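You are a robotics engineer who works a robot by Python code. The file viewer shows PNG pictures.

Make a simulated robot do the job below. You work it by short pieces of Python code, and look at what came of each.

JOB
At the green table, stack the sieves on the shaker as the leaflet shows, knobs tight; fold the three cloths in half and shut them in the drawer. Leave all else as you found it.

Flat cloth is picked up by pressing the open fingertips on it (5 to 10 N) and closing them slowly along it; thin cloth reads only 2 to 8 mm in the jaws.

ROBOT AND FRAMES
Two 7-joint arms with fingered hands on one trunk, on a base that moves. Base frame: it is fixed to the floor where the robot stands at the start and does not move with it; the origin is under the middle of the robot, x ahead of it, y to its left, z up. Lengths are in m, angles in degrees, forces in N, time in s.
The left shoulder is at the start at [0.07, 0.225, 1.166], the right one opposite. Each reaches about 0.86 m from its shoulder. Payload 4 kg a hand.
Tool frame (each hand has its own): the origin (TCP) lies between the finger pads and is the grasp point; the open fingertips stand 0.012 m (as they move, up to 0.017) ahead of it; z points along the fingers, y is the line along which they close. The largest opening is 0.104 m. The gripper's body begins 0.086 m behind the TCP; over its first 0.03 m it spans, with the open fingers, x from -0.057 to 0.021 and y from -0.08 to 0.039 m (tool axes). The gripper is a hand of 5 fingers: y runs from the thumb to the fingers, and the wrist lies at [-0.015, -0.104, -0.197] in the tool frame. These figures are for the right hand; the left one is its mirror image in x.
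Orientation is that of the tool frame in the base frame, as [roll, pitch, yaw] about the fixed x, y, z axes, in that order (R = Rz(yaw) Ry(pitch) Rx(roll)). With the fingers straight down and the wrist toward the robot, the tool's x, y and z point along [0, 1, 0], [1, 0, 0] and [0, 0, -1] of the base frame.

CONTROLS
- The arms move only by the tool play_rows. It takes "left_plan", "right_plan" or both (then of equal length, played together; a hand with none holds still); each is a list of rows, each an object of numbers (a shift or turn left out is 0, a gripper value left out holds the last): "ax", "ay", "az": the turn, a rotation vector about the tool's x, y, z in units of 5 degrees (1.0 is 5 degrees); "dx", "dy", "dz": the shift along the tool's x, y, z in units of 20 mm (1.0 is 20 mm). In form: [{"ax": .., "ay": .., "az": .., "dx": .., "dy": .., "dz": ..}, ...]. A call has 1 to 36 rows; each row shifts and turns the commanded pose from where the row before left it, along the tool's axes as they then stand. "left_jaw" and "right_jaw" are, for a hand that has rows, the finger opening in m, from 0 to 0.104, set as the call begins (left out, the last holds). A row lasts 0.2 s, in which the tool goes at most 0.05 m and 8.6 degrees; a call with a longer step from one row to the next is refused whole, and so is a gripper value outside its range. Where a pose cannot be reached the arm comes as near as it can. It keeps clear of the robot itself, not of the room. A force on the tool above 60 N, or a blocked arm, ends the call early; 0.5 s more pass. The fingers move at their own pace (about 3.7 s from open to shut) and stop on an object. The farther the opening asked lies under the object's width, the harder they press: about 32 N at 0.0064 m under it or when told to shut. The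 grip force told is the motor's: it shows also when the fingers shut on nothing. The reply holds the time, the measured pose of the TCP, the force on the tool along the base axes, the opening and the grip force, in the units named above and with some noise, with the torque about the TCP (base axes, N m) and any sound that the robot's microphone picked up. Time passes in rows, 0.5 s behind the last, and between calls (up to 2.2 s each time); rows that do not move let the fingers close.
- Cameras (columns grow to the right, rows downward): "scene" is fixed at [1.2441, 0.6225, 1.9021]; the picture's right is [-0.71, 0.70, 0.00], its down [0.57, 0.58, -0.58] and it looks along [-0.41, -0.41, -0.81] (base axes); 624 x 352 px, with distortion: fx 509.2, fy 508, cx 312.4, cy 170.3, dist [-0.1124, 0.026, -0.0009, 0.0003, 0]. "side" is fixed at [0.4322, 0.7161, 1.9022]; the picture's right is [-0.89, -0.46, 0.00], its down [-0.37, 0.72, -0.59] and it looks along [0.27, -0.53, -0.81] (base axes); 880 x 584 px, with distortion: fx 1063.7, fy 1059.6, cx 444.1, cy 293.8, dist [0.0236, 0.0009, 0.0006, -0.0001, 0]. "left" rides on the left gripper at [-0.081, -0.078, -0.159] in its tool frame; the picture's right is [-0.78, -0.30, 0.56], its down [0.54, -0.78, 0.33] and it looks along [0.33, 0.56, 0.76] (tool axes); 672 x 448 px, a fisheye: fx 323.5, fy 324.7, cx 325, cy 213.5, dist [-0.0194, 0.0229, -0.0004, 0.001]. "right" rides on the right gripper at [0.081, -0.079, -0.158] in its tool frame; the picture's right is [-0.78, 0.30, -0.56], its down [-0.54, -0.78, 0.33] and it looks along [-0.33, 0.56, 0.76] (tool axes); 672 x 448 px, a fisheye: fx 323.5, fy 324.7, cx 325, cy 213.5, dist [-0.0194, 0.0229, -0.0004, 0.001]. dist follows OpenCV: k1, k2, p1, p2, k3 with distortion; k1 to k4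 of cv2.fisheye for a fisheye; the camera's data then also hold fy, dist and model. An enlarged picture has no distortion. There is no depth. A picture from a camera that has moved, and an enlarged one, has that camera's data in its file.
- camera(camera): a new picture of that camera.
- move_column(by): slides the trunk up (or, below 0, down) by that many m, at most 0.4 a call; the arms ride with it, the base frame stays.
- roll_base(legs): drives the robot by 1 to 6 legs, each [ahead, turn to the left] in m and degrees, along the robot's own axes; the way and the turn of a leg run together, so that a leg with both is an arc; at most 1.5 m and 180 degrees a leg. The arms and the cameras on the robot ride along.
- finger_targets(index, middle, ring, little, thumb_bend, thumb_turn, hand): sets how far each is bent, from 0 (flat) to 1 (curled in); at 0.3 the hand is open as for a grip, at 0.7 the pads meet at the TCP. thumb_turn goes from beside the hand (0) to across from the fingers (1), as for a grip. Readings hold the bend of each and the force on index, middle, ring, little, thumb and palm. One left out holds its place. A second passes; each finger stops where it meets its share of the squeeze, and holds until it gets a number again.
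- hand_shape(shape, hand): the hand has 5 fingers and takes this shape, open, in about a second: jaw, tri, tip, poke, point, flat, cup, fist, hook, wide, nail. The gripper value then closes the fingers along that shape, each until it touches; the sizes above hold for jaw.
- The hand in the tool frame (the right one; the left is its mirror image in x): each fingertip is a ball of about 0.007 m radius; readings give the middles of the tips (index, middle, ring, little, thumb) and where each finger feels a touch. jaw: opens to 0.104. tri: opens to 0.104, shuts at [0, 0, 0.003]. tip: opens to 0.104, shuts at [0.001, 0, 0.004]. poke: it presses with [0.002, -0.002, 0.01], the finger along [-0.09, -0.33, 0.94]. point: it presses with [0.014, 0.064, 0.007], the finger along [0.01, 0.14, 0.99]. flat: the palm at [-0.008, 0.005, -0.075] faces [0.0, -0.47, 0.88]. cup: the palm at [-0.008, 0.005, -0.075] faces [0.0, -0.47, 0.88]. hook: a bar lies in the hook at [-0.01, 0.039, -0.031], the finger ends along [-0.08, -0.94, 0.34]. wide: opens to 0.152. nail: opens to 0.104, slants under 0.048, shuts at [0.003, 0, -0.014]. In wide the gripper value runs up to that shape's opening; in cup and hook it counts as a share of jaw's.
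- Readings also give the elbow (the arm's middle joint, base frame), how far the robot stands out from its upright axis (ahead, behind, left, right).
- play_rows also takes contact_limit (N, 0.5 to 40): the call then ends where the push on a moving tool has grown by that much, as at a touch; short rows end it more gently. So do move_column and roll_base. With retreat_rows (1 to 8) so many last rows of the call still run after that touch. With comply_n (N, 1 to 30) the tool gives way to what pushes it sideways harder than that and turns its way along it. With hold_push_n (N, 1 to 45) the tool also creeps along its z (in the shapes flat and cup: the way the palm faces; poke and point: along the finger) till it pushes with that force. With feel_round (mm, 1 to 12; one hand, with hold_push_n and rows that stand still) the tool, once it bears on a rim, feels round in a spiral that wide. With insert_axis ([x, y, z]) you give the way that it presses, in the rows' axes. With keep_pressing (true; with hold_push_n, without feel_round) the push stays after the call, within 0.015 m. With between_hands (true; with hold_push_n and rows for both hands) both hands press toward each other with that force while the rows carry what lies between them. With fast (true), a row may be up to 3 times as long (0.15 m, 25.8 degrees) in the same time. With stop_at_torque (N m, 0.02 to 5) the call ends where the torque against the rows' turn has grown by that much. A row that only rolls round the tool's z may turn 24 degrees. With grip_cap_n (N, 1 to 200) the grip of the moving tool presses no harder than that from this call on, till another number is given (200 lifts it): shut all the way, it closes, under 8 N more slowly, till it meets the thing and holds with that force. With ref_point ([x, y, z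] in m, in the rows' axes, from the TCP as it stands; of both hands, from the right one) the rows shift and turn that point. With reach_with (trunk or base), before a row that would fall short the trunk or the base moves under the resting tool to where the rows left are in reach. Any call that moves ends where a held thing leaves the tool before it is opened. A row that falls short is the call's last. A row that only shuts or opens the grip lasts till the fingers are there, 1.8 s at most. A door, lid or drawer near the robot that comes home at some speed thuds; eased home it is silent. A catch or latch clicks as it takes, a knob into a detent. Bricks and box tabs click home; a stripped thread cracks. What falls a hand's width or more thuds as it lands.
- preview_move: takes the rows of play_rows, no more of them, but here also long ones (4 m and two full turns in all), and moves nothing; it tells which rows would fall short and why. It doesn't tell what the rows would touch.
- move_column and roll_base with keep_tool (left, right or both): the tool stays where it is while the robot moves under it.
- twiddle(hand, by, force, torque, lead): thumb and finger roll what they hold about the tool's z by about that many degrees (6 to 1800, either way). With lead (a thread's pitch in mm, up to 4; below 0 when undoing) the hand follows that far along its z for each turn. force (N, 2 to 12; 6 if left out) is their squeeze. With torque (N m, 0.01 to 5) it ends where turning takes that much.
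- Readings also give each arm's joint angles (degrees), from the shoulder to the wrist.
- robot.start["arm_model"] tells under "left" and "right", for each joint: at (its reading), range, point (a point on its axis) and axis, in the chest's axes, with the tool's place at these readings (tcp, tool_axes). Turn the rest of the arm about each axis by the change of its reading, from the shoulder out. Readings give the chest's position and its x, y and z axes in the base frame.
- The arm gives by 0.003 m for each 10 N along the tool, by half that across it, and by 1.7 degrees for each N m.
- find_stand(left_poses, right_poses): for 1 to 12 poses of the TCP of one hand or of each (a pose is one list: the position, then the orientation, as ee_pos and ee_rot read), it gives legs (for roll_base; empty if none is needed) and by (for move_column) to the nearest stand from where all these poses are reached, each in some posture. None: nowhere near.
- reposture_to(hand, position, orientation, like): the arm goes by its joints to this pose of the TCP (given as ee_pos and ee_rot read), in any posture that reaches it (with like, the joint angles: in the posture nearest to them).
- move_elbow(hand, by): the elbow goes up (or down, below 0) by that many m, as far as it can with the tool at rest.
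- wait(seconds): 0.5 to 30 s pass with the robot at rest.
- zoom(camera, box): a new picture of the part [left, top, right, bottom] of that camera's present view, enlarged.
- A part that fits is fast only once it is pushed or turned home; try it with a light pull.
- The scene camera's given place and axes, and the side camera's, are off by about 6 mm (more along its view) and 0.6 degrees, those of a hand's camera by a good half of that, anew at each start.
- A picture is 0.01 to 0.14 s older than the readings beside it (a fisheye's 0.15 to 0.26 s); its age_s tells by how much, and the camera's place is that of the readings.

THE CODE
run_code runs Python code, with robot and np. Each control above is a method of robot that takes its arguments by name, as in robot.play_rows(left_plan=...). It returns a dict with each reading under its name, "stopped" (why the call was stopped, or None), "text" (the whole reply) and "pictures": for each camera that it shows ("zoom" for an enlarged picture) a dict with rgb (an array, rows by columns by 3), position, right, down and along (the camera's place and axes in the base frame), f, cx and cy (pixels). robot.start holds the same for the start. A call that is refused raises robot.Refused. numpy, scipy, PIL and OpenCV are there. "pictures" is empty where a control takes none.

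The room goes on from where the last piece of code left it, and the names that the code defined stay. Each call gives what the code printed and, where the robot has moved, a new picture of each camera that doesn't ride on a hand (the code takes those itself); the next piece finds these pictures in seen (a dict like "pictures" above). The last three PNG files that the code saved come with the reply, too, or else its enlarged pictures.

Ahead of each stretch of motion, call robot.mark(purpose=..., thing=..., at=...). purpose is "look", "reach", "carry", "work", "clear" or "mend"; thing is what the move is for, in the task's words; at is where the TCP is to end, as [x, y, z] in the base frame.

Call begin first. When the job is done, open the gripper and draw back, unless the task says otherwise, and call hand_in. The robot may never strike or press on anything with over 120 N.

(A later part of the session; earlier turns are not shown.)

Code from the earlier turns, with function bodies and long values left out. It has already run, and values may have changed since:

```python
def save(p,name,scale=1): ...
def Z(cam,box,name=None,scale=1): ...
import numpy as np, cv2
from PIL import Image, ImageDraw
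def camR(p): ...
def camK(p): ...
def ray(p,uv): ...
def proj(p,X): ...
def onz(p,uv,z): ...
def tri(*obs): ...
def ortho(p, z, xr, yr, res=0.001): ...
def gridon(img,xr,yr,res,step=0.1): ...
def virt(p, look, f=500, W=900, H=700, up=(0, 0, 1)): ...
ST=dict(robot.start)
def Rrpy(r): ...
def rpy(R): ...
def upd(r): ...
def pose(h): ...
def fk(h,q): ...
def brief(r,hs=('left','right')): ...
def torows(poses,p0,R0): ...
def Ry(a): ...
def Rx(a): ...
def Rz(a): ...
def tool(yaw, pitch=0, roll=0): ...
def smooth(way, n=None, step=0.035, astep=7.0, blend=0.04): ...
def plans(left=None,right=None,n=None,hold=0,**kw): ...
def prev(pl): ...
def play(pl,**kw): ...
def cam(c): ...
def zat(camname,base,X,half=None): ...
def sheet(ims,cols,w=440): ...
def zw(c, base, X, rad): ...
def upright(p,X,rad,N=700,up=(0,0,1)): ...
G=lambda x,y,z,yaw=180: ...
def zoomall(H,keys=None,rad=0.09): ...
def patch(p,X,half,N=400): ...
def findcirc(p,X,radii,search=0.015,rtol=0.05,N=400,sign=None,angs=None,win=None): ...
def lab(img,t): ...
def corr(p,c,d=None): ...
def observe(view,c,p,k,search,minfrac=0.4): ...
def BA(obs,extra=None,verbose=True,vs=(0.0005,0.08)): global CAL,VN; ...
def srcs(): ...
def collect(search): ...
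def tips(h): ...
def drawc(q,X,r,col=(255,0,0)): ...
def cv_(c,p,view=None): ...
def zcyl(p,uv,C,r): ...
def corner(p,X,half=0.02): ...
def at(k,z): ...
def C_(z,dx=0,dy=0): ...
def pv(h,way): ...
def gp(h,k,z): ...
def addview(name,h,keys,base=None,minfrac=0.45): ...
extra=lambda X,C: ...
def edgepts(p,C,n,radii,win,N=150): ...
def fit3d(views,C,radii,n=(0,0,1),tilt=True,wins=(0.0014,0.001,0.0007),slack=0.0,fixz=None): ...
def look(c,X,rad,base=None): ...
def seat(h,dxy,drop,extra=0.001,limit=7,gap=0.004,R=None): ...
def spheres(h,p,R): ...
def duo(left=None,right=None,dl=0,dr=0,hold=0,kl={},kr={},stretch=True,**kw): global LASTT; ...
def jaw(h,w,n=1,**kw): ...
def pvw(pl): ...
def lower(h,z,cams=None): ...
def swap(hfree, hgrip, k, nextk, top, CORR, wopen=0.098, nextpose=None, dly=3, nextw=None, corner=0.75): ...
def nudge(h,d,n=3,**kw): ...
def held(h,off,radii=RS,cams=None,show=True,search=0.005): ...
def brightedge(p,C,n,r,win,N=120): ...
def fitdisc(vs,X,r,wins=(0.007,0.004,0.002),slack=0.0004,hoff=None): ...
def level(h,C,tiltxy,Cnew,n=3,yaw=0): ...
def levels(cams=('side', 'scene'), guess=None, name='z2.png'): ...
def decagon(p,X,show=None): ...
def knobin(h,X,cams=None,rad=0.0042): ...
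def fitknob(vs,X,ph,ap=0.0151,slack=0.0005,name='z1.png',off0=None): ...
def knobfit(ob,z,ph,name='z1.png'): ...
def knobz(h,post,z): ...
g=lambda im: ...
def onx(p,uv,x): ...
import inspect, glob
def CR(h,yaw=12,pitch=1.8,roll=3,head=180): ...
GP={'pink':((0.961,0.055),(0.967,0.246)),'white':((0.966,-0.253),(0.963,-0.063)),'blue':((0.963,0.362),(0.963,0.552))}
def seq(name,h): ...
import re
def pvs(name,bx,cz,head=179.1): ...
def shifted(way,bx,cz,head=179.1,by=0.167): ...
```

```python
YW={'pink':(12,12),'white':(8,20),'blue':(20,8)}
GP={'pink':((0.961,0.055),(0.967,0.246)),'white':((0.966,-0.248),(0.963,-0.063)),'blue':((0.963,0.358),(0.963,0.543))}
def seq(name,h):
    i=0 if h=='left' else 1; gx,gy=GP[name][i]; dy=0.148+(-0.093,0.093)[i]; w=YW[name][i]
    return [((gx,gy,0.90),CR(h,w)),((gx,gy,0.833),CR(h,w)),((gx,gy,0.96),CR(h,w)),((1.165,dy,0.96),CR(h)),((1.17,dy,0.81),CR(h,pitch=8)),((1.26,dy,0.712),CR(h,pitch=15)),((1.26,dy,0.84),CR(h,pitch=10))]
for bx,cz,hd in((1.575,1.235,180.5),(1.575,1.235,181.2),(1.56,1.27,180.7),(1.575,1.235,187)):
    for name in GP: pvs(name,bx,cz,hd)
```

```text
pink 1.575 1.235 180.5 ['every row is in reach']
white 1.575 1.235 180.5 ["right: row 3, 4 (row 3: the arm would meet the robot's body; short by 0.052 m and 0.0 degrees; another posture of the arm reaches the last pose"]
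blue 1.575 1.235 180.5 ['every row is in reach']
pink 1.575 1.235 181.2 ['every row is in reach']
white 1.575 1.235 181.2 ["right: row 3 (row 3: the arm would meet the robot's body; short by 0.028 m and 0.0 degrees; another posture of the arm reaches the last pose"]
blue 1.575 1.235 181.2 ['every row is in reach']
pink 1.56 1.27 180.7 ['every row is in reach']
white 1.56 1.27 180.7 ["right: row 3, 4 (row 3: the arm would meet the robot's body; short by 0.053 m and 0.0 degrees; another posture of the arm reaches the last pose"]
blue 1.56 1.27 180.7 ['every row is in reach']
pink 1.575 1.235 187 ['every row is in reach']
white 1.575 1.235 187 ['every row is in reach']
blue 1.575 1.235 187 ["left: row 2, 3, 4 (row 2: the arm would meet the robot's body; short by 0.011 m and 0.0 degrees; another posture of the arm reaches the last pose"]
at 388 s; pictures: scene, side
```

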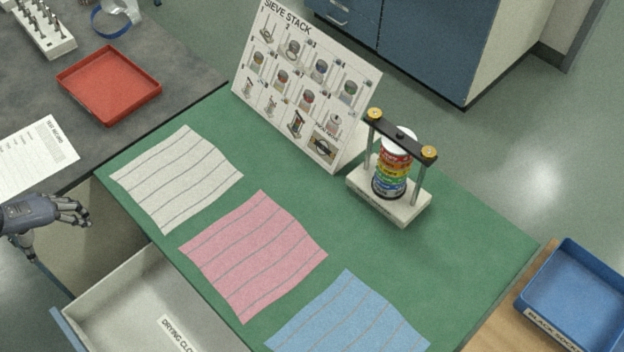

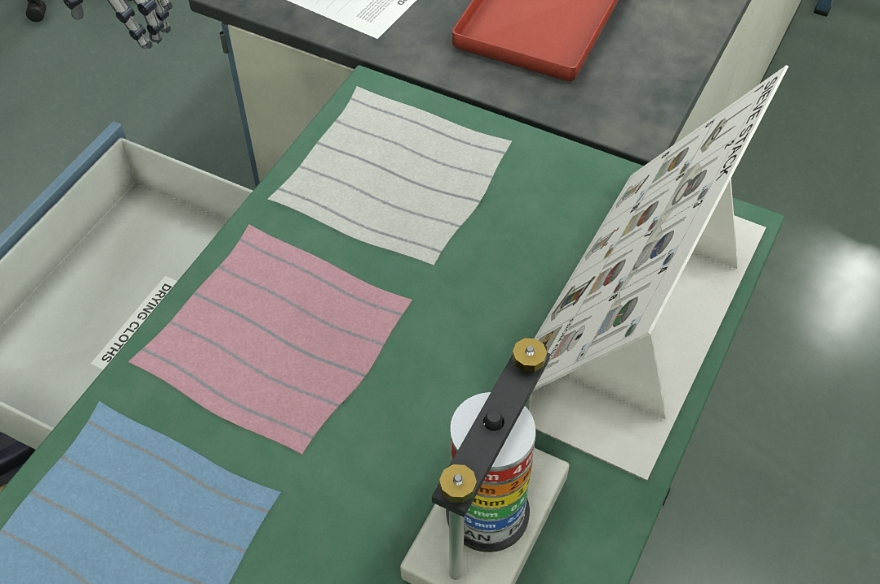

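```python
robot.mark(purpose='reach',thing='pink cloth',at=[1.317,0.148,0.895])
r=upd(robot.roll_base(legs=[[0.16,0]])); brief(r)
pk=look('side',np.array([0.965,0.148,0.824]),0.2)
o=ortho(pk,0.824,(0.78,1.15),(-0.03,0.33),0.0005)
print(type(o)); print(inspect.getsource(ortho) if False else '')
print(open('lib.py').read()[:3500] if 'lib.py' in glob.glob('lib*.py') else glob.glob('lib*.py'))
```

```text
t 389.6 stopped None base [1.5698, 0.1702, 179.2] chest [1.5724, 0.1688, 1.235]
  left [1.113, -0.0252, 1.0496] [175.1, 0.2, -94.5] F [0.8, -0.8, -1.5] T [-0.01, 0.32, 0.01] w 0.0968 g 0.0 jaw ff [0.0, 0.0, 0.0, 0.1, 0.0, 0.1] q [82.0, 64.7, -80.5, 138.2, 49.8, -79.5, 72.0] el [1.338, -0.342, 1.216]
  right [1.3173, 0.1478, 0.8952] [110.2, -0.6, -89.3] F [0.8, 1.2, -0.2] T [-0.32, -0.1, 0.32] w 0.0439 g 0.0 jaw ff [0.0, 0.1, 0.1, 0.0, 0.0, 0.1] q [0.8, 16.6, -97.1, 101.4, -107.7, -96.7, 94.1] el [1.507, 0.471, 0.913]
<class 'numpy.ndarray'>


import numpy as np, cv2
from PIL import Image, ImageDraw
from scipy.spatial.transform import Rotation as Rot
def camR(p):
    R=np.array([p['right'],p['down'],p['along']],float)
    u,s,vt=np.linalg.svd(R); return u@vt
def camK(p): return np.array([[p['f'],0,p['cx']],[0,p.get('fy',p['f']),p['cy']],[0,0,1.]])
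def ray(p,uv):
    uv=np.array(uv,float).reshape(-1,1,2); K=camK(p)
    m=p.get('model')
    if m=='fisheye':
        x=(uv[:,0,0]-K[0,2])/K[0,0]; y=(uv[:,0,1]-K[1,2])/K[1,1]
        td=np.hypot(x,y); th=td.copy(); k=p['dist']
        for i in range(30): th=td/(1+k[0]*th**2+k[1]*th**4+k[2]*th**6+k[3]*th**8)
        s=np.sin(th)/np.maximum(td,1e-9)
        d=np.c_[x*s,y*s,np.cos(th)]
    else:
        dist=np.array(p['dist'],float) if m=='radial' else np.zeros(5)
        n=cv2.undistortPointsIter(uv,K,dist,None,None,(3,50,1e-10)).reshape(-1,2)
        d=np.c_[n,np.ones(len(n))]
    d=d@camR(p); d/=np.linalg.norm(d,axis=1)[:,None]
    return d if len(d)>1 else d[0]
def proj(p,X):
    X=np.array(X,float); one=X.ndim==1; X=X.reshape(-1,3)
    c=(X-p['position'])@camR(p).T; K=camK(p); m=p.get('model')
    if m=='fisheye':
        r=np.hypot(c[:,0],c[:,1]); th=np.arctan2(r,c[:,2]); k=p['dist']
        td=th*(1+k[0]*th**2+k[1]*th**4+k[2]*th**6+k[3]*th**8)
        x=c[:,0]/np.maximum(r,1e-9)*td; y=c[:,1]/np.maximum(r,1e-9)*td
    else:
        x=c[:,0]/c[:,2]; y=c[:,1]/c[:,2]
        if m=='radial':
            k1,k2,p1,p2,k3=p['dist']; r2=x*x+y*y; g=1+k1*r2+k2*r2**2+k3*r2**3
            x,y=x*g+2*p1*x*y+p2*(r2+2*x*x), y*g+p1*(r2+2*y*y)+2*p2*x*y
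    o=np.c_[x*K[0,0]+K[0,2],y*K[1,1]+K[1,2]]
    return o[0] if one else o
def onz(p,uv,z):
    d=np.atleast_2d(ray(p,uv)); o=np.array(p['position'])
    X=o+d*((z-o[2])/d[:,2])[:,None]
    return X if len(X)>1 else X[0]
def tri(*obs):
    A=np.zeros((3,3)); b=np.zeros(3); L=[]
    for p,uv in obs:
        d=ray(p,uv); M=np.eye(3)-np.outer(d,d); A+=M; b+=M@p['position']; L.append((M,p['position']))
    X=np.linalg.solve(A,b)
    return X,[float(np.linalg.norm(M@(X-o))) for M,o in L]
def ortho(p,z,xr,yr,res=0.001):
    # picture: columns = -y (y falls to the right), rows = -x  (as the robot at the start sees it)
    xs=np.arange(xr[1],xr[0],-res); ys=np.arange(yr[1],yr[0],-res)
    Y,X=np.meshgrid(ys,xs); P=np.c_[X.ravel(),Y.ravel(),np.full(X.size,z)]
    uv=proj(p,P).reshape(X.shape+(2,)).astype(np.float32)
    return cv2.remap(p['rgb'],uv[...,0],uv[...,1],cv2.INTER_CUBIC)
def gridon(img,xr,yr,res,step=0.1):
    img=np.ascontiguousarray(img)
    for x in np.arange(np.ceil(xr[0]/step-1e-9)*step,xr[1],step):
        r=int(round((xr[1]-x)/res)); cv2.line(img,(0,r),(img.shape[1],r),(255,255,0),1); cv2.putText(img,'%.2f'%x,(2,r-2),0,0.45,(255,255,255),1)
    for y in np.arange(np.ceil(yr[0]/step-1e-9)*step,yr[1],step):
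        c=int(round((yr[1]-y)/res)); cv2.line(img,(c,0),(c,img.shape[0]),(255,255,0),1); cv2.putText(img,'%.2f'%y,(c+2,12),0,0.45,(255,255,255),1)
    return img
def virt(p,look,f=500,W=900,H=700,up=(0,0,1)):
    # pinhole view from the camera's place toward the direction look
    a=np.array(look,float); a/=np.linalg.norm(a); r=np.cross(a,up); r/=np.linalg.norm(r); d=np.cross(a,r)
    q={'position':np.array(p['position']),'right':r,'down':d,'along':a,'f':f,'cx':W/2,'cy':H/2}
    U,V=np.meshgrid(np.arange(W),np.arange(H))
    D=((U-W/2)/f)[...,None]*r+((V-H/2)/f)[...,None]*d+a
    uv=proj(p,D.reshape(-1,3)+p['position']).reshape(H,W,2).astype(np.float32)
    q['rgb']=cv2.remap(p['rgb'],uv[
at 390 s; pictures: scene, side, 619_zoom.png
```

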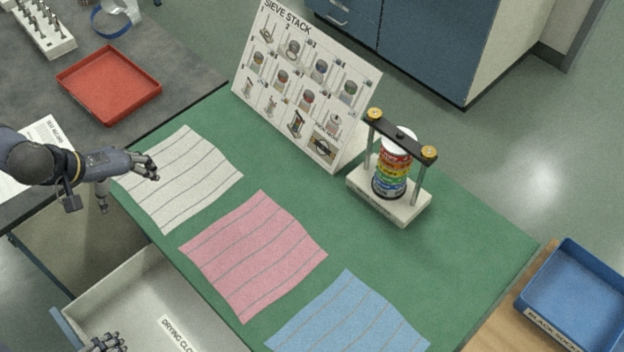

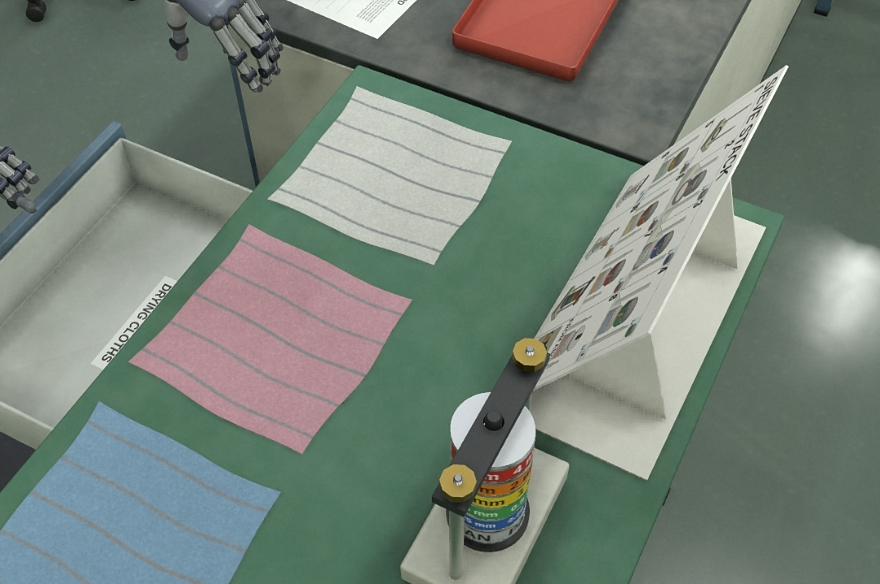

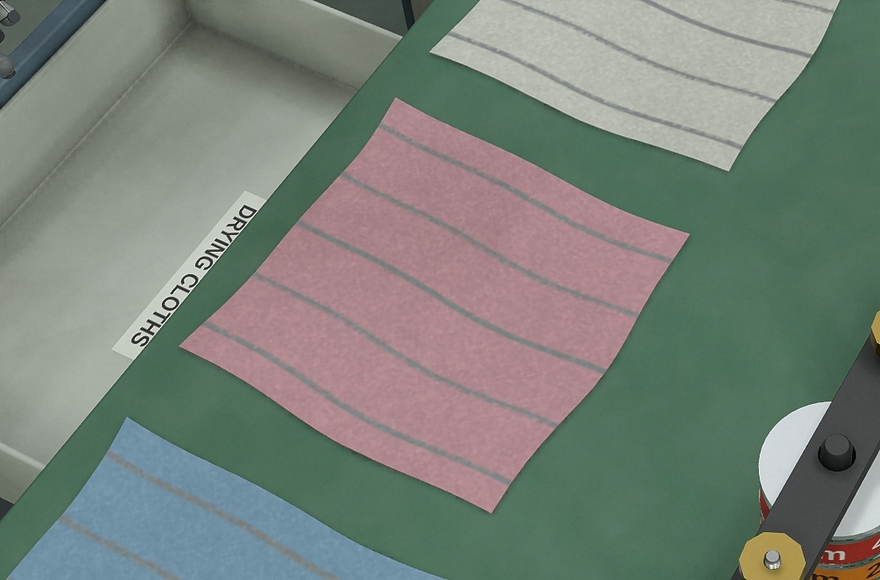

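```python
pk2=look('scene',np.array([0.965,0.148,0.824]),0.2)
xr=(0.80,1.14); yr=(-0.02,0.32)
ims=[]
for p in(pk,pk2):
    o=gridon(ortho(p,0.824,xr,yr,0.0005),xr,yr,0.0005,0.05)
    for gx,gy in GP['pink']: cv2.drawMarker(o,(int((yr[1]-gy)/0.0005),int((xr[1]-gx)/0.0005)),(255,0,0),0,14,2)
    ims.append(o)
Image.fromarray(np.hstack(ims)).save('o.png')
```

```text
at 392 s; pictures: o.png
```

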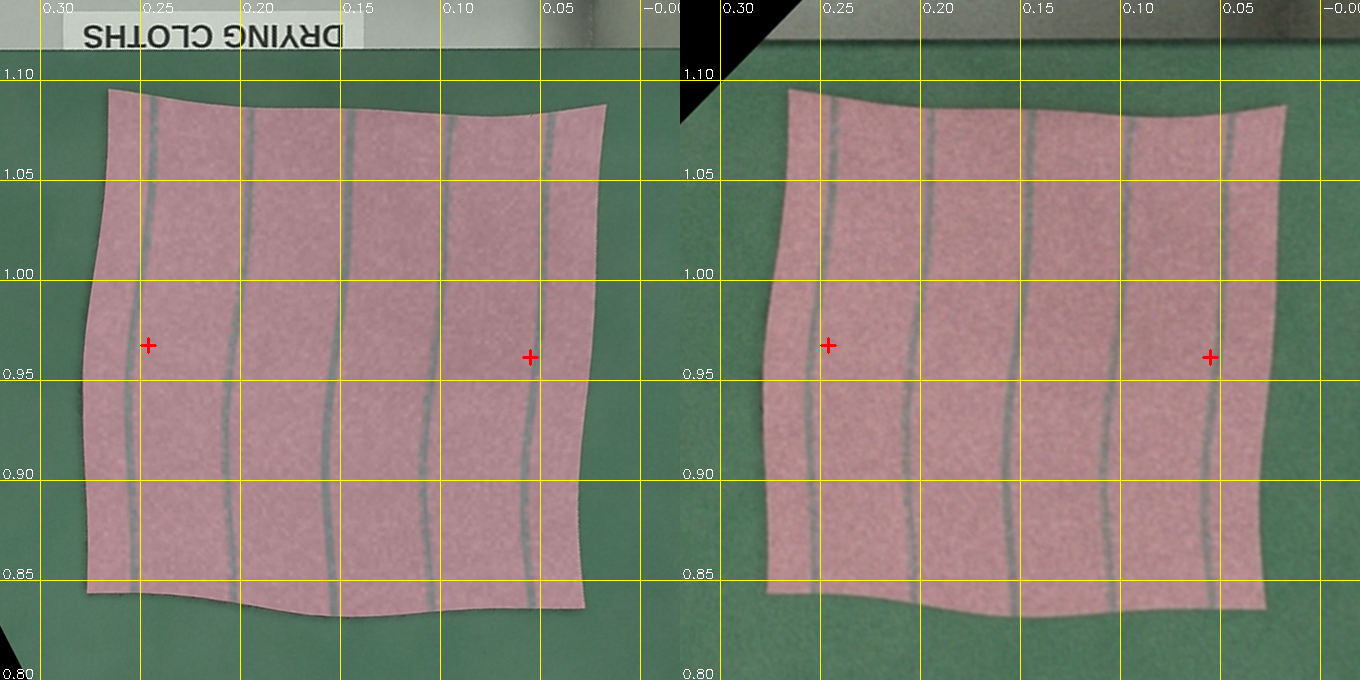

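```python
GP['pink']=((0.9595,0.056),(0.9675,0.247))
(lx,ly),(rx,ry)=GP['pink']
pl=duo(left=[((lx+0.02,ly-0.012,0.91),CR('left')),((lx,ly,0.88),CR('left')),((lx,ly,0.840),CR('left'))],
       right=[((1.12,0.235,0.915),CR('right',pitch=22)),((rx+0.005,ry,0.895),CR('right')),((rx,ry,0.840),CR('right'))],step=0.035,blend=0.04)
ok=pvw(pl)
for h in LASTT: print(h,[tuple(x[0].round(3)) for x in LASTT[h]][::2])
```

```text
rows 14 least gap between hands 0.028
['every row is in reach']
left [(np.float64(1.105), np.float64(-0.021), np.float64(1.041)), (np.float64(1.077), np.float64(-0.007), np.float64(1.012)), (np.float64(1.049), np.float64(0.008), np.float64(0.983)), (np.float64(1.021), np.float64(0.023), np.float64(0.953)), (np.float64(0.993), np.float64(0.037), np.float64(0.923)), (np.float64(0.967), np.float64(0.051), np.float64(0.891)), (np.float64(0.96), np.float64(0.056), np.float64(0.85))]
right [(np.float64(1.302), np.float64(0.154), np.float64(0.897)), (np.float64(1.248), np.float64(0.178), np.float64(0.902)), (np.float64(1.194), np.float64(0.202), np.float64(0.908)), (np.float64(1.139), np.float64(0.226), np.float64(0.913)), (np.float64(1.077), np.float64(0.239), np.float64(0.909)), (np.float64(1.009), np.float64(0.244), np.float64(0.9)), (np.float64(0.969), np.float64(0.247), np.float64(0.855))]
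at 394 s; pictures: scene, side
```

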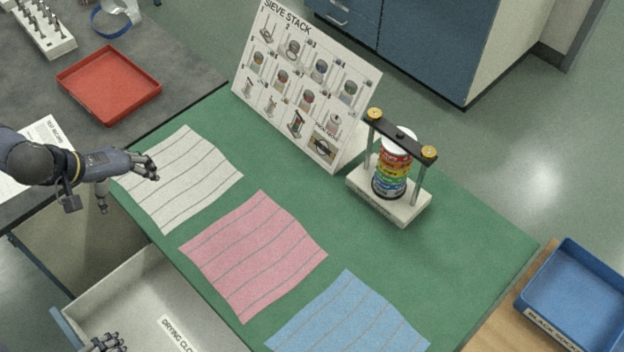

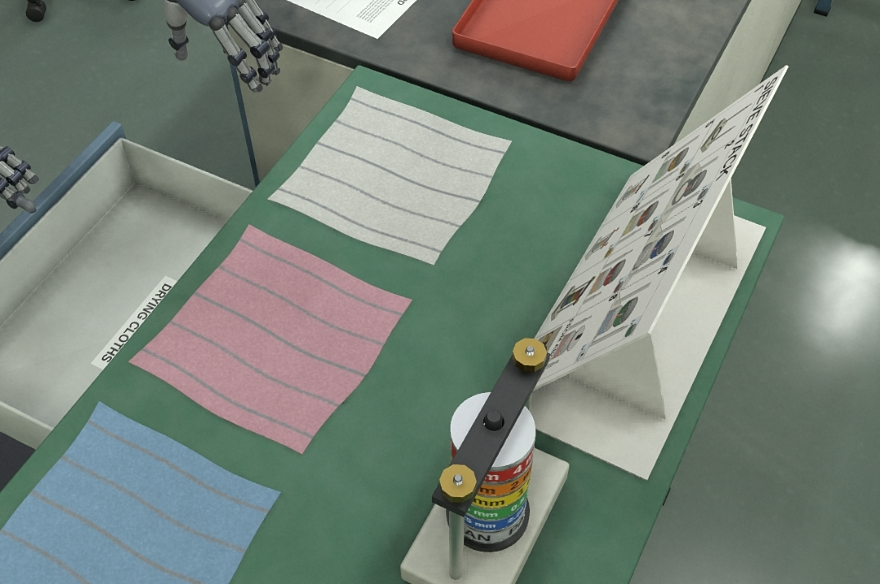

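```python
pl=duo(left=[((lx+0.02,ly-0.012,0.91),CR('left')),((lx,ly,0.88),CR('left')),((lx,ly,0.842),CR('left'))],
       right=[((1.12,0.235,0.915),CR('right',pitch=22)),((rx+0.005,ry,0.895),CR('right')),((rx,ry,0.842),CR('right'))],step=0.032,blend=0.04)
robot.mark(purpose='reach',thing='pink cloth',at=[rx,ry,0.842])
r=play(pl,left_jaw=0.045)
for h in('left','right'):
    p,R=pose(h); print(h,(p+np.array(ST[h+'_fingertips'])@R.T).round(4))
a=cam('left'); b=cam('right'); Image.fromarray(np.hstack([a['rgb'],b['rgb']])).save('h.png')
```

```text
rows 15 least gap between hands 0.028
t 397.3 stopped None base [1.5698, 0.1702, 179.2] chest [1.5739, 0.1689, 1.2348]
  left [0.9603, 0.0555, 0.8421] [177.9, 2.9, -102.1] F [1.1, -1.3, 0.6] T [0.04, 0.21, -0.06] w 0.0451 g 0.1 jaw ff [0.0, 0.1, 0.0, 0.1, 0.0, 0.0] q [64.9, 36.3, -89.3, 89.2, 36.7, -49.0, 61.1] el [1.246, -0.23, 1.117]
  right [0.9682, 0.2466, 0.8431] [177.9, -2.9, -77.9] F [0.0, -1.3, 0.5] T [0.22, -0.13, 0.14] w 0.0439 g 0.0 jaw ff [0.0, 0.0, 0.0, 0.0, 0.0, 0.0] q [46.0, 25.1, -61.4, 87.8, 26.7, -61.9, 44.6] el [1.283, 0.523, 1.029]
  > left joints allow a turn about the tool's z of: [30.0, -130.0]
  > right joints allow a turn about the tool's z of: [120.0, -110.0]
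left [[0.9334 0.0683 0.8386]
 [0.9298 0.0508 0.8391]
 [0.9243 0.0353 0.8405]
 [0.9205 0.0202 0.8534]
 [0.9894 0.0499 0.8384]]
right [[0.94   0.2342 0.8397]
 [0.9369 0.251  0.8391]
 [0.9333 0.2678 0.8429]
 [0.9283 0.283  0.8543]
 [0.9987 0.2531 0.8389]]
at 397 s; pictures: scene, side, h.png
```

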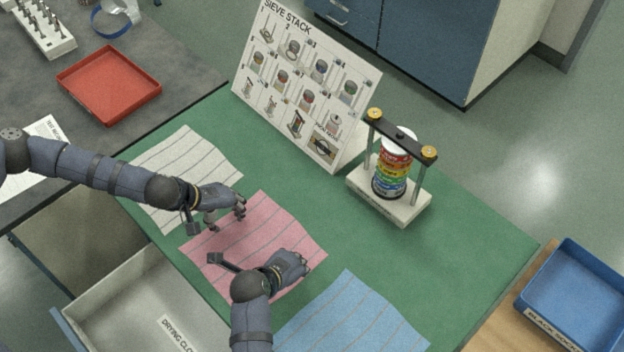

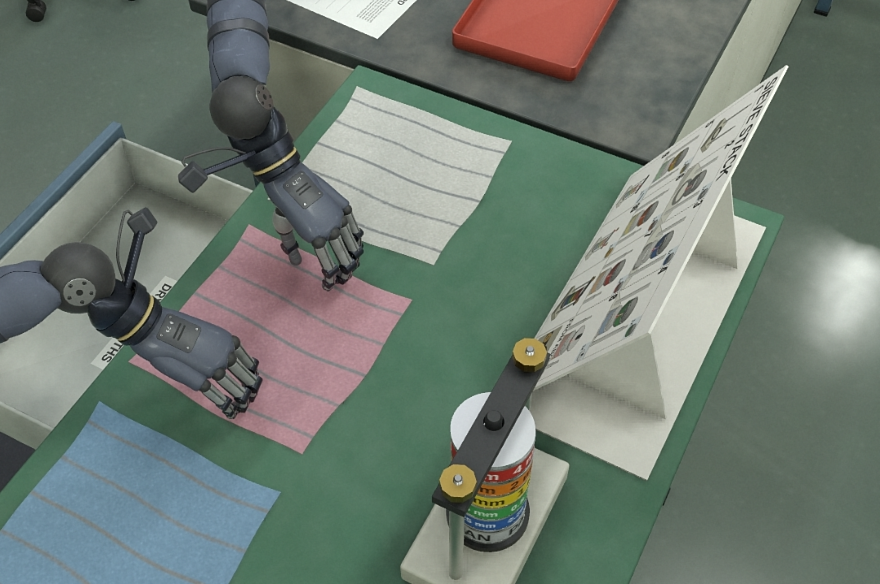

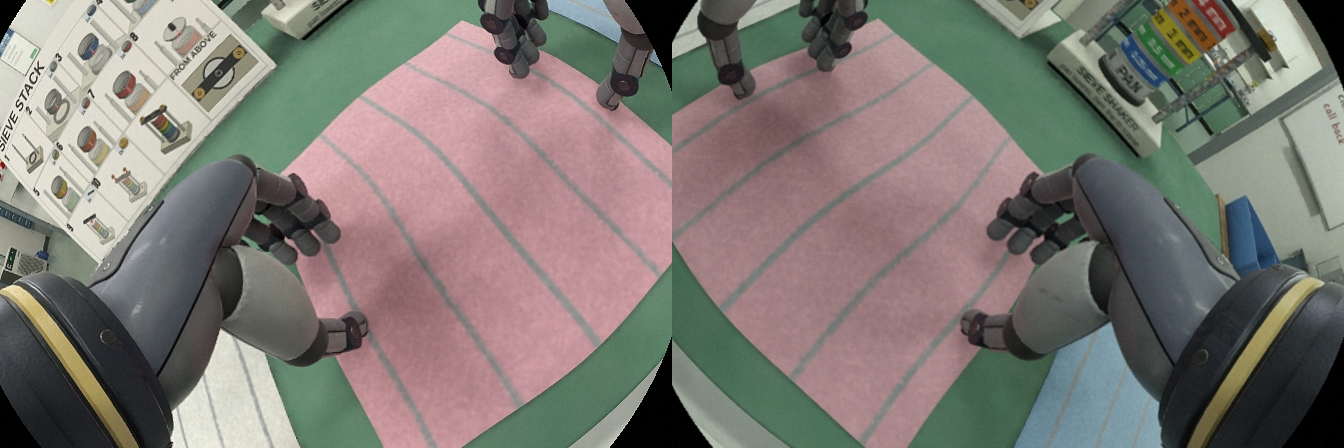

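```python
def still(n): return {'left_plan':[dict(dx=0.0)]*n,'right_plan':[dict(dx=0.0)]*n}
robot.mark(purpose='reach',thing='pink cloth',at=[rx,ry,0.833])
r=play(still(6),hold_push_n=7,grip_cap_n=25)
for h in('left','right'):
    p,R=pose(h); print(h,(p+np.array(ST[h+'_fingertips'])@R.T).round(4))
```

```text
t 398.7 stopped None base [1.5698, 0.1702, 179.2] chest [1.5755, 0.169, 1.235]
  left [0.9607, 0.0572, 0.8334] [177.9, 3.0, -102.2] F [1.0, -0.7, 5.6] T [-0.27, 0.05, 0.06] w 0.0454 g 0.2 jaw ff [0.0, 0.0, 0.0, 0.0, 0.0, 0.0] q [63.9, 35.6, -89.3, 87.8, 35.9, -48.1, 61.1] el [1.246, -0.227, 1.112]
  right [0.9682, 0.2453, 0.8335] [177.8, -2.9, -77.8] F [0.1, 0.8, 6.3] T [0.09, -0.31, 0.08] w 0.0447 g 0.0 jaw ff [0.0, 0.0, 0.0, 0.1, 0.0, 0.1] q [45.4, 24.5, -61.6, 86.2, 26.0, -60.4, 44.4] el [1.284, 0.519, 1.026]
  > left_mean force: [0.39, -0.67, 1.8]
  > right_mean force: [-0.31, -0.34, 2.1]
  > left joints allow a turn about the tool's z of: [30.0, -130.0]
  > right joints allow a turn about the tool's z of: [120.0, -110.0]
left [[0.9339 0.0701 0.8299]
 [0.9302 0.0526 0.8304]
 [0.9247 0.0371 0.8317]
 [0.9208 0.022  0.8446]
 [0.9915 0.0506 0.8291]]
right [[0.94   0.2329 0.8302]
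 [0.9369 0.2496 0.8296]
 [0.9333 0.2664 0.8333]
 [0.9282 0.2816 0.8447]
 [0.9974 0.2526 0.8289]]
at 399 s; pictures: scene, side
```

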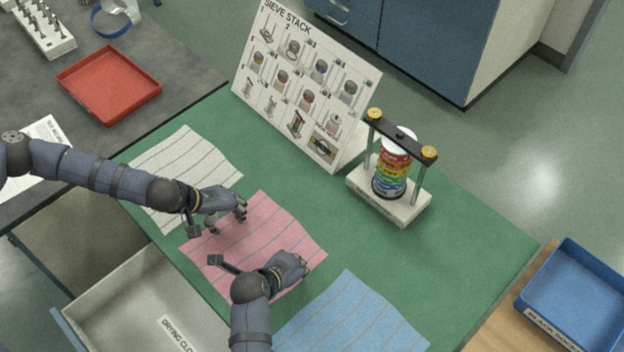

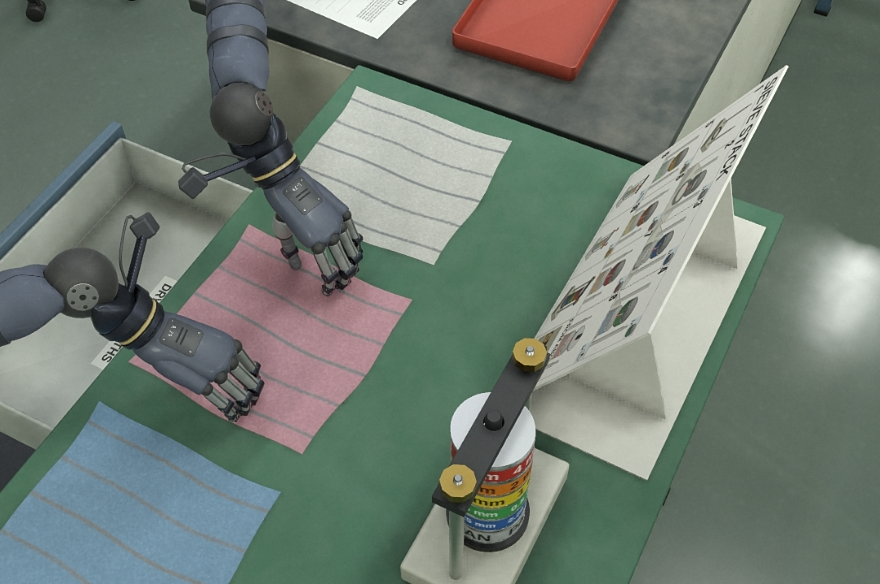

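```python
robot.mark(purpose='work',thing='pink cloth',at=[rx,ry,0.833])
r=play(still(10),hold_push_n=7,left_jaw=0.0,right_jaw=0.0)
for h in('left','right'):
    p,R=pose(h); print(h,(p+np.array(ST[h+'_fingertips'])@R.T).round(4))
a=cam('left'); b=cam('right'); Image.fromarray(np.hstack([a['rgb'],b['rgb']])).save('h.png')
```

```text
t 403.7 stopped None base [1.5698, 0.1702, 179.2] chest [1.5764, 0.1686, 1.2348]
  left [0.9615, 0.0573, 0.8305] [177.8, 2.9, -102.1] F [4.1, -2.3, 6.5] T [-0.12, 0.04, -0.05] w 0.0 g 24.7 jaw ff [0.0, 0.1, 0.0, 0.0, 0.0, 0.0] q [63.5, 35.3, -89.3, 87.4, 35.5, -47.9, 61.3] el [1.246, -0.225, 1.11]
  right [0.9686, 0.2442, 0.8303] [177.6, -2.9, -77.7] F [-0.9, -1.1, 7.6] T [0.08, -0.01, -0.11] w 0.0 g 25.3 jaw ff [0.1, 0.0, 0.1, 0.1, 0.1, 0.0] q [45.0, 24.3, -61.6, 85.7, 25.6, -59.8, 44.3] el [1.285, 0.518, 1.024]
  > left_mean force: [3.4, -1.87, 6.58]
  > right_mean force: [-0.63, -1.39, 6.89]
  > left joints allow a turn about the tool's z of: [30.0, -130.0]
  > right joints allow a turn about the tool's z of: [120.0, -100.0]
left [[0.9652 0.0629 0.8285]
 [0.9653 0.0455 0.8283]
 [0.9571 0.0301 0.829 ]
 [0.9521 0.0151 0.8398]
 [0.9693 0.0545 0.8304]]
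right [[0.9721 0.2384 0.828 ]
 [0.9718 0.256  0.8281]
 [0.9622 0.2716 0.8285]
 [0.9586 0.287  0.8404]
 [0.9764 0.2459 0.8299]]
at 404 s; pictures: scene, side, h.png
```

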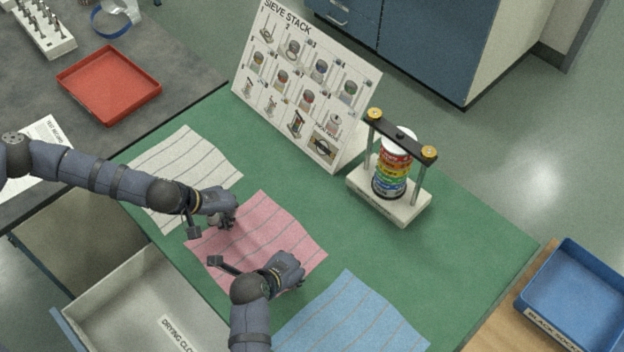

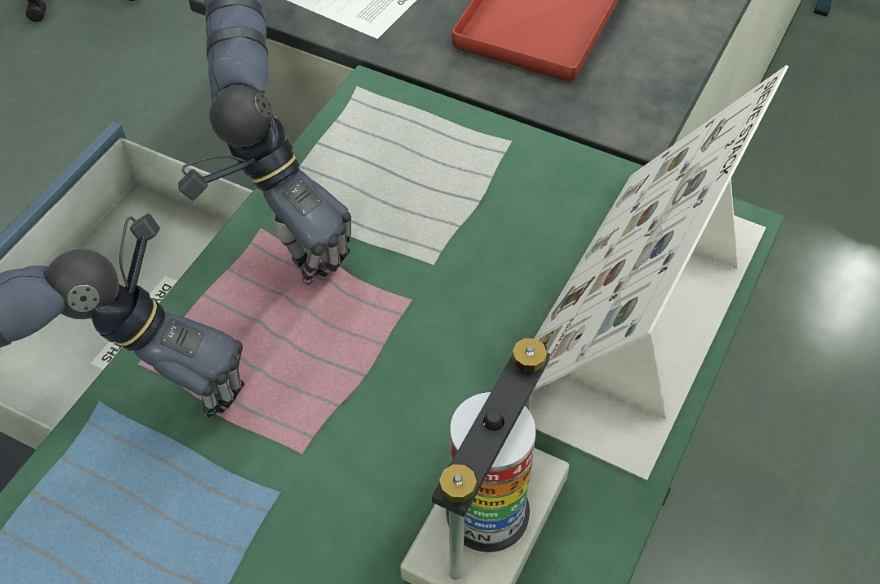

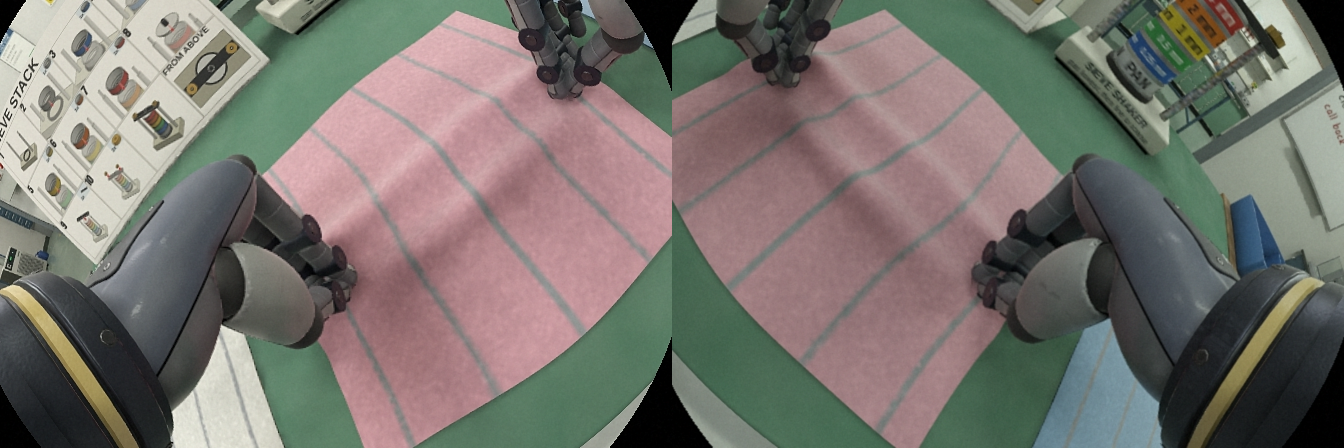

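```python
robot.mark(purpose='work',thing='pink cloth',at=[rx,ry,0.875])
pL,RL=pose('left'); pR,RR=pose('right')
pl=duo(left=[(pL+[0,0,0.045],RL)],right=[(pR+[0,0,0.045],RR)],step=0.010)
r=play(pl)
a=cam('left'); b=cam('right'); Image.fromarray(np.hstack([a['rgb'],b['rgb']])).save('h.png')
for h in('left','right'): print(ST[h+'_fingertips'],ST.get(h+'_touch'))
```

```text
rows 6 least gap between hands 0.024
t 404.7 stopped stopped in row 4 (left hand): the held thing left the tool; the commanded pose is now the measured one base [1.5698, 0.1702, 179.2] chest [1.5739, 0.169, 1.2347]
  left [0.9599, 0.0565, 0.85] [177.9, 2.9, -102.1] F [-1.3, -0.1, 1.4] T [-0.07, -0.21, -0.14] w 0.0 g 24.8 jaw ff [0.1, 0.0, 0.1, 0.0, 0.0, 0.1] q [65.1, 36.5, -88.3, 89.9, 37.3, -50.1, 60.4] el [1.246, -0.231, 1.119]
  right [0.9676, 0.246, 0.8477] [178.0, -2.9, -77.9] F [-1.1, -0.9, -1.3] T [0.17, -0.04, -0.19] w 0.0 g 24.8 jaw ff [0.1, 0.0, 0.1, 0.0, 0.0, 0.0] q [46.2, 24.9, -60.8, 88.0, 27.1, -62.7, 44.0] el [1.282, 0.522, 1.03]
  > left joints allow a turn about the tool's z of: [30.0, -130.0]
  > right joints allow a turn about the tool's z of: [120.0, -110.0]
  > stopped in row 4 (left hand): the held thing left the tool; the commanded pose is now the measured one
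[[-0.0057, -0.0005, 0.0032], [0.0107, -0.0052, 0.0017], [0.0263, -0.0001, -0.0003], [0.0419, 0.0021, -0.0124], [0.0014, -0.0073, 0.0]] [[0.0012, 0.0151, 0.0034], None, None, None, [0.0016, -0.0165, 0.0031]]
[[0.0062, -0.0006, 0.0033], [-0.0106, -0.0052, 0.0016], [-0.0282, 0.0004, 0.0004], [-0.0424, 0.0016, -0.0118], [-0.0001, -0.0058, -0.0005]] [[0.0064, 0.0029, -0.0076], [-0.0086, -0.0001, -0.0038], [-0.0281, 0.0019, -0.0062], [-0.0435, 0.0037, -0.0109], [0.0005, -0.0063, -0.0069]]
at 405 s; pictures: scene, side, h.png
```

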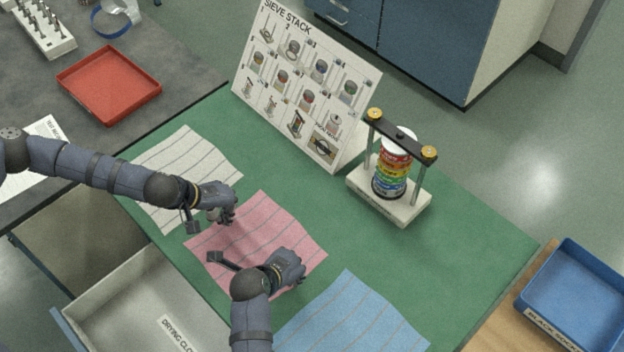

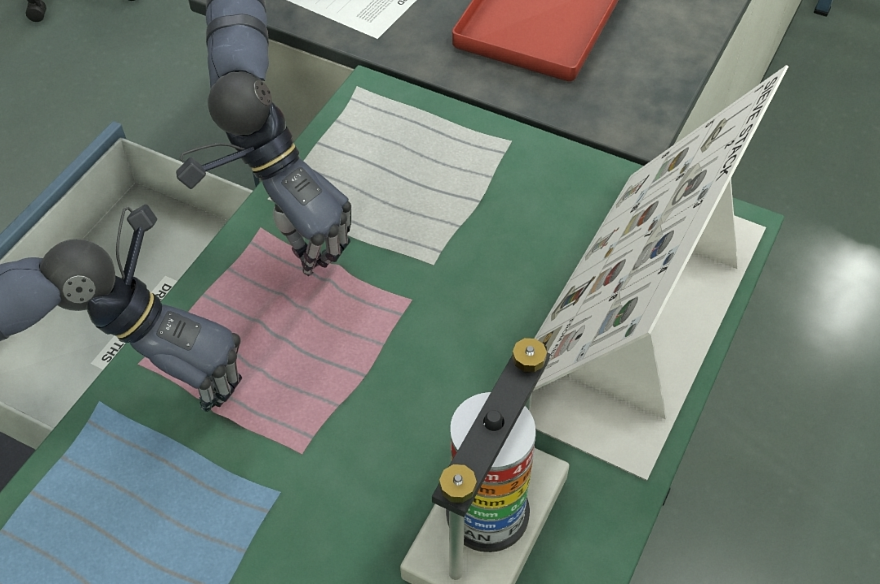

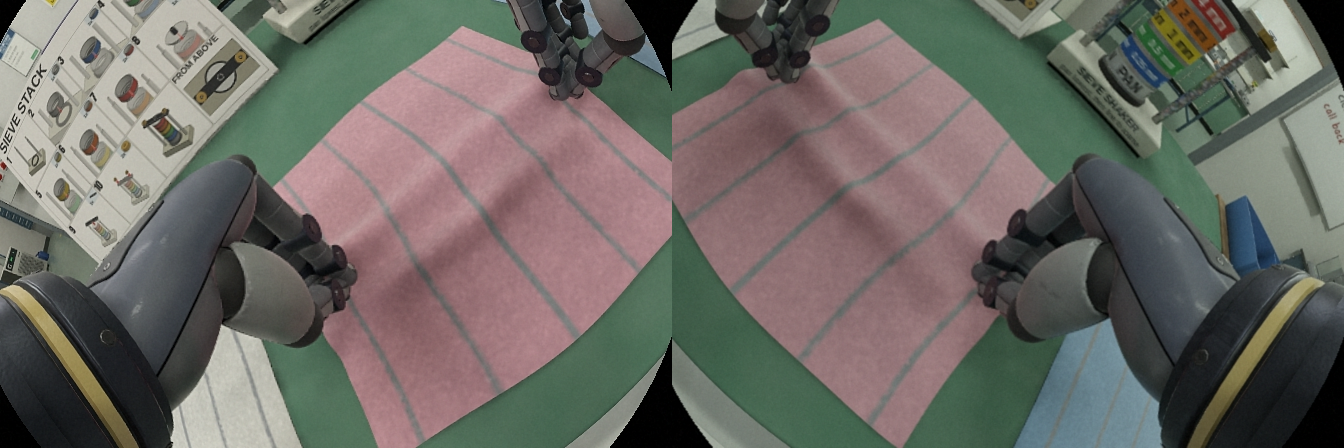

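```python
pL,RL=pose('left'); pR,RR=pose('right')
ims=[]
for c,X in(('left',pR),('right',pL),('left',pL),('right',pR),('side',pL),('side',pR)):
    p=look(c,X+[0,0,-0.008],0.05,base=cam(c)); ims.append(upright(p,X+[0,0,-0.008],0.055,500)['rgb'])
Image.fromarray(np.vstack([np.hstack(ims[:3]),np.hstack(ims[3:])])).save('z.png')
```

```text
at 405 s; pictures: z.png
```

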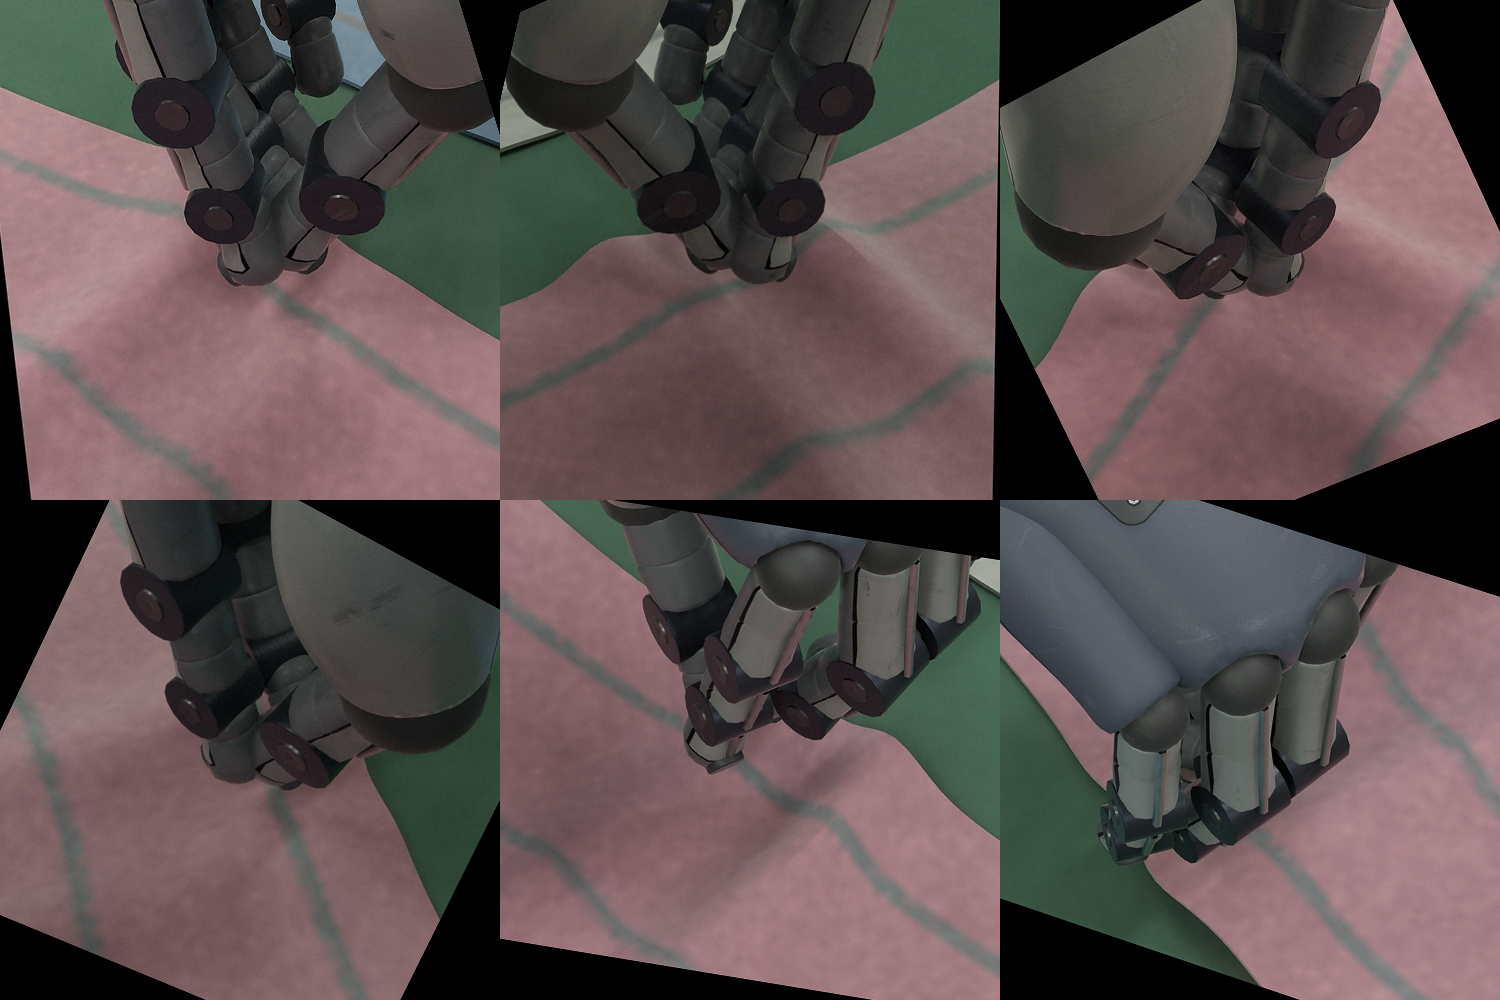

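```python
X=np.array([0.965,0.148,0.824])
V=[look('side',X,0.2),look('scene',X,0.2),corr(cam('left'),'left'),corr(cam('right'),'right')]
ims=[gridon(ortho(p,0.824,xr,yr,0.0006),xr,yr,0.0006,0.05) for p in V]
Image.fromarray(np.vstack([np.hstack(ims[:2]),np.hstack(ims[2:])])).save('o.png')
```

```text
at 405 s; pictures: o.png
```

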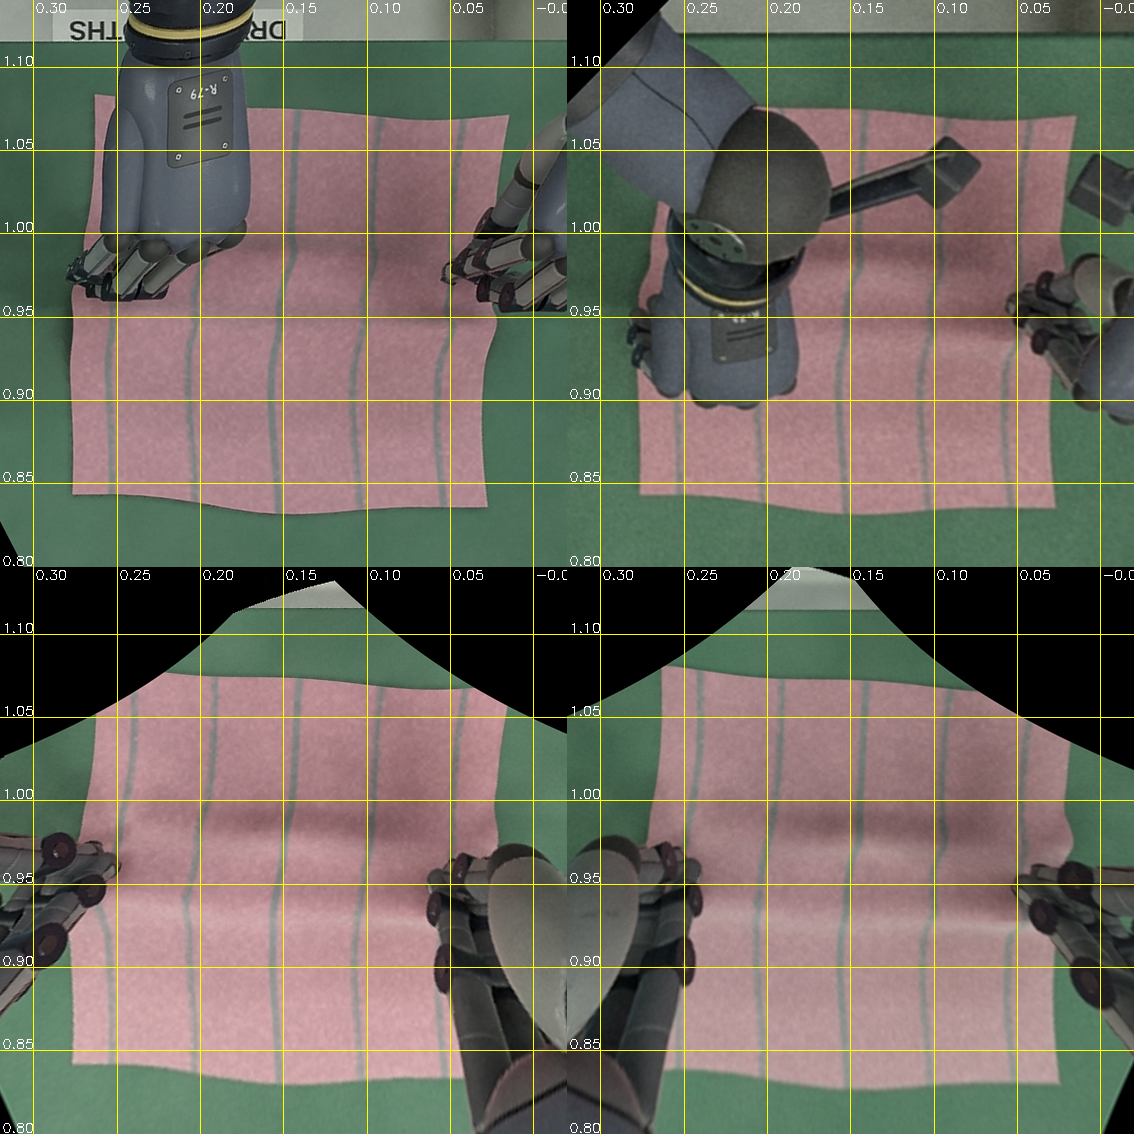

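```python
def tipz(h):
    p,R=pose(h); return (p+np.array(ST[h+'_fingertips'])@R.T).round(4)
lx,ly,rx,ry=0.952,0.058,0.961,0.245
robot.mark(purpose='mend',thing='pink cloth',at=[rx,ry,0.842])
RLc,RRc=CR('left',pitch=0.5),CR('right',pitch=0.5)
pl=duo(left=[((lx,ly,0.849),RLc)],right=[((rx,ry,0.849),RRc)],step=0.001)
print(len(pl['left_plan']))
r=play(pl,left_jaw=0.08,right_jaw=0.08)
print(tipz('left'),tipz('right'),sep='\n'); print(ST['left_fingertips'],ST['right_fingertips'])
a=cam('left'); b=cam('right'); Image.fromarray(np.hstack([a['rgb'],b['rgb']])).save('h.png')
```

```text
rows 10 least gap between hands 0.023
10
t 407.1 stopped None base [1.5698, 0.1702, 179.2] chest [1.5739, 0.1689, 1.2347]
  left [0.9517, 0.0578, 0.849] [179.4, 3.3, -102.0] F [0.7, -1.9, 2.0] T [0.07, 0.0, -0.12] w 0.082 g 0.1 jaw ff [0.1, 0.1, 0.0, 0.1, 0.0, 0.1] q [65.9, 35.0, -88.3, 86.7, 40.9, -49.7, 57.6] el [1.24, -0.224, 1.12]
  right [0.9613, 0.2443, 0.8485] [179.2, -2.8, -77.9] F [-0.2, -1.7, -0.3] T [0.24, -0.09, -0.17] w 0.0795 g 0.1 jaw ff [0.0, 0.0, 0.1, 0.1, 0.0, 0.0] q [47.4, 23.7, -60.7, 85.6, 28.7, -63.1, 42.6] el [1.276, 0.516, 1.033]
  > left joints allow a turn about the tool's z of: [30.0, -120.0]
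  > right joints allow a turn about the tool's z of: [110.0, -100.0]
[[0.9066 0.0735 0.8459]
 [0.9019 0.0568 0.8451]
 [0.8997 0.0411 0.8477]
 [0.8959 0.0244 0.862 ]
 [0.9982 0.0479 0.8453]]
[[0.9173 0.2281 0.8453]
 [0.9117 0.2445 0.8454]
 [0.91   0.2607 0.8471]
 [0.9056 0.2767 0.8616]
 [1.0092 0.2544 0.845 ]]
[[-0.0058, 0.0473, 0.0039], [0.0115, 0.0485, 0.0038], [0.0272, 0.0474, 0.0002], [0.0435, 0.0478, -0.015], [0.0002, -0.0476, 0.0032]] [[0.0064, 0.0464, 0.0042], [-0.0107, 0.0484, 0.0033], [-0.0268, 0.0467, 0.0007], [-0.0427, 0.0479, -0.0145], [0.0, -0.049, 0.0028]]
at 407 s; pictures: scene, side, h.png
```

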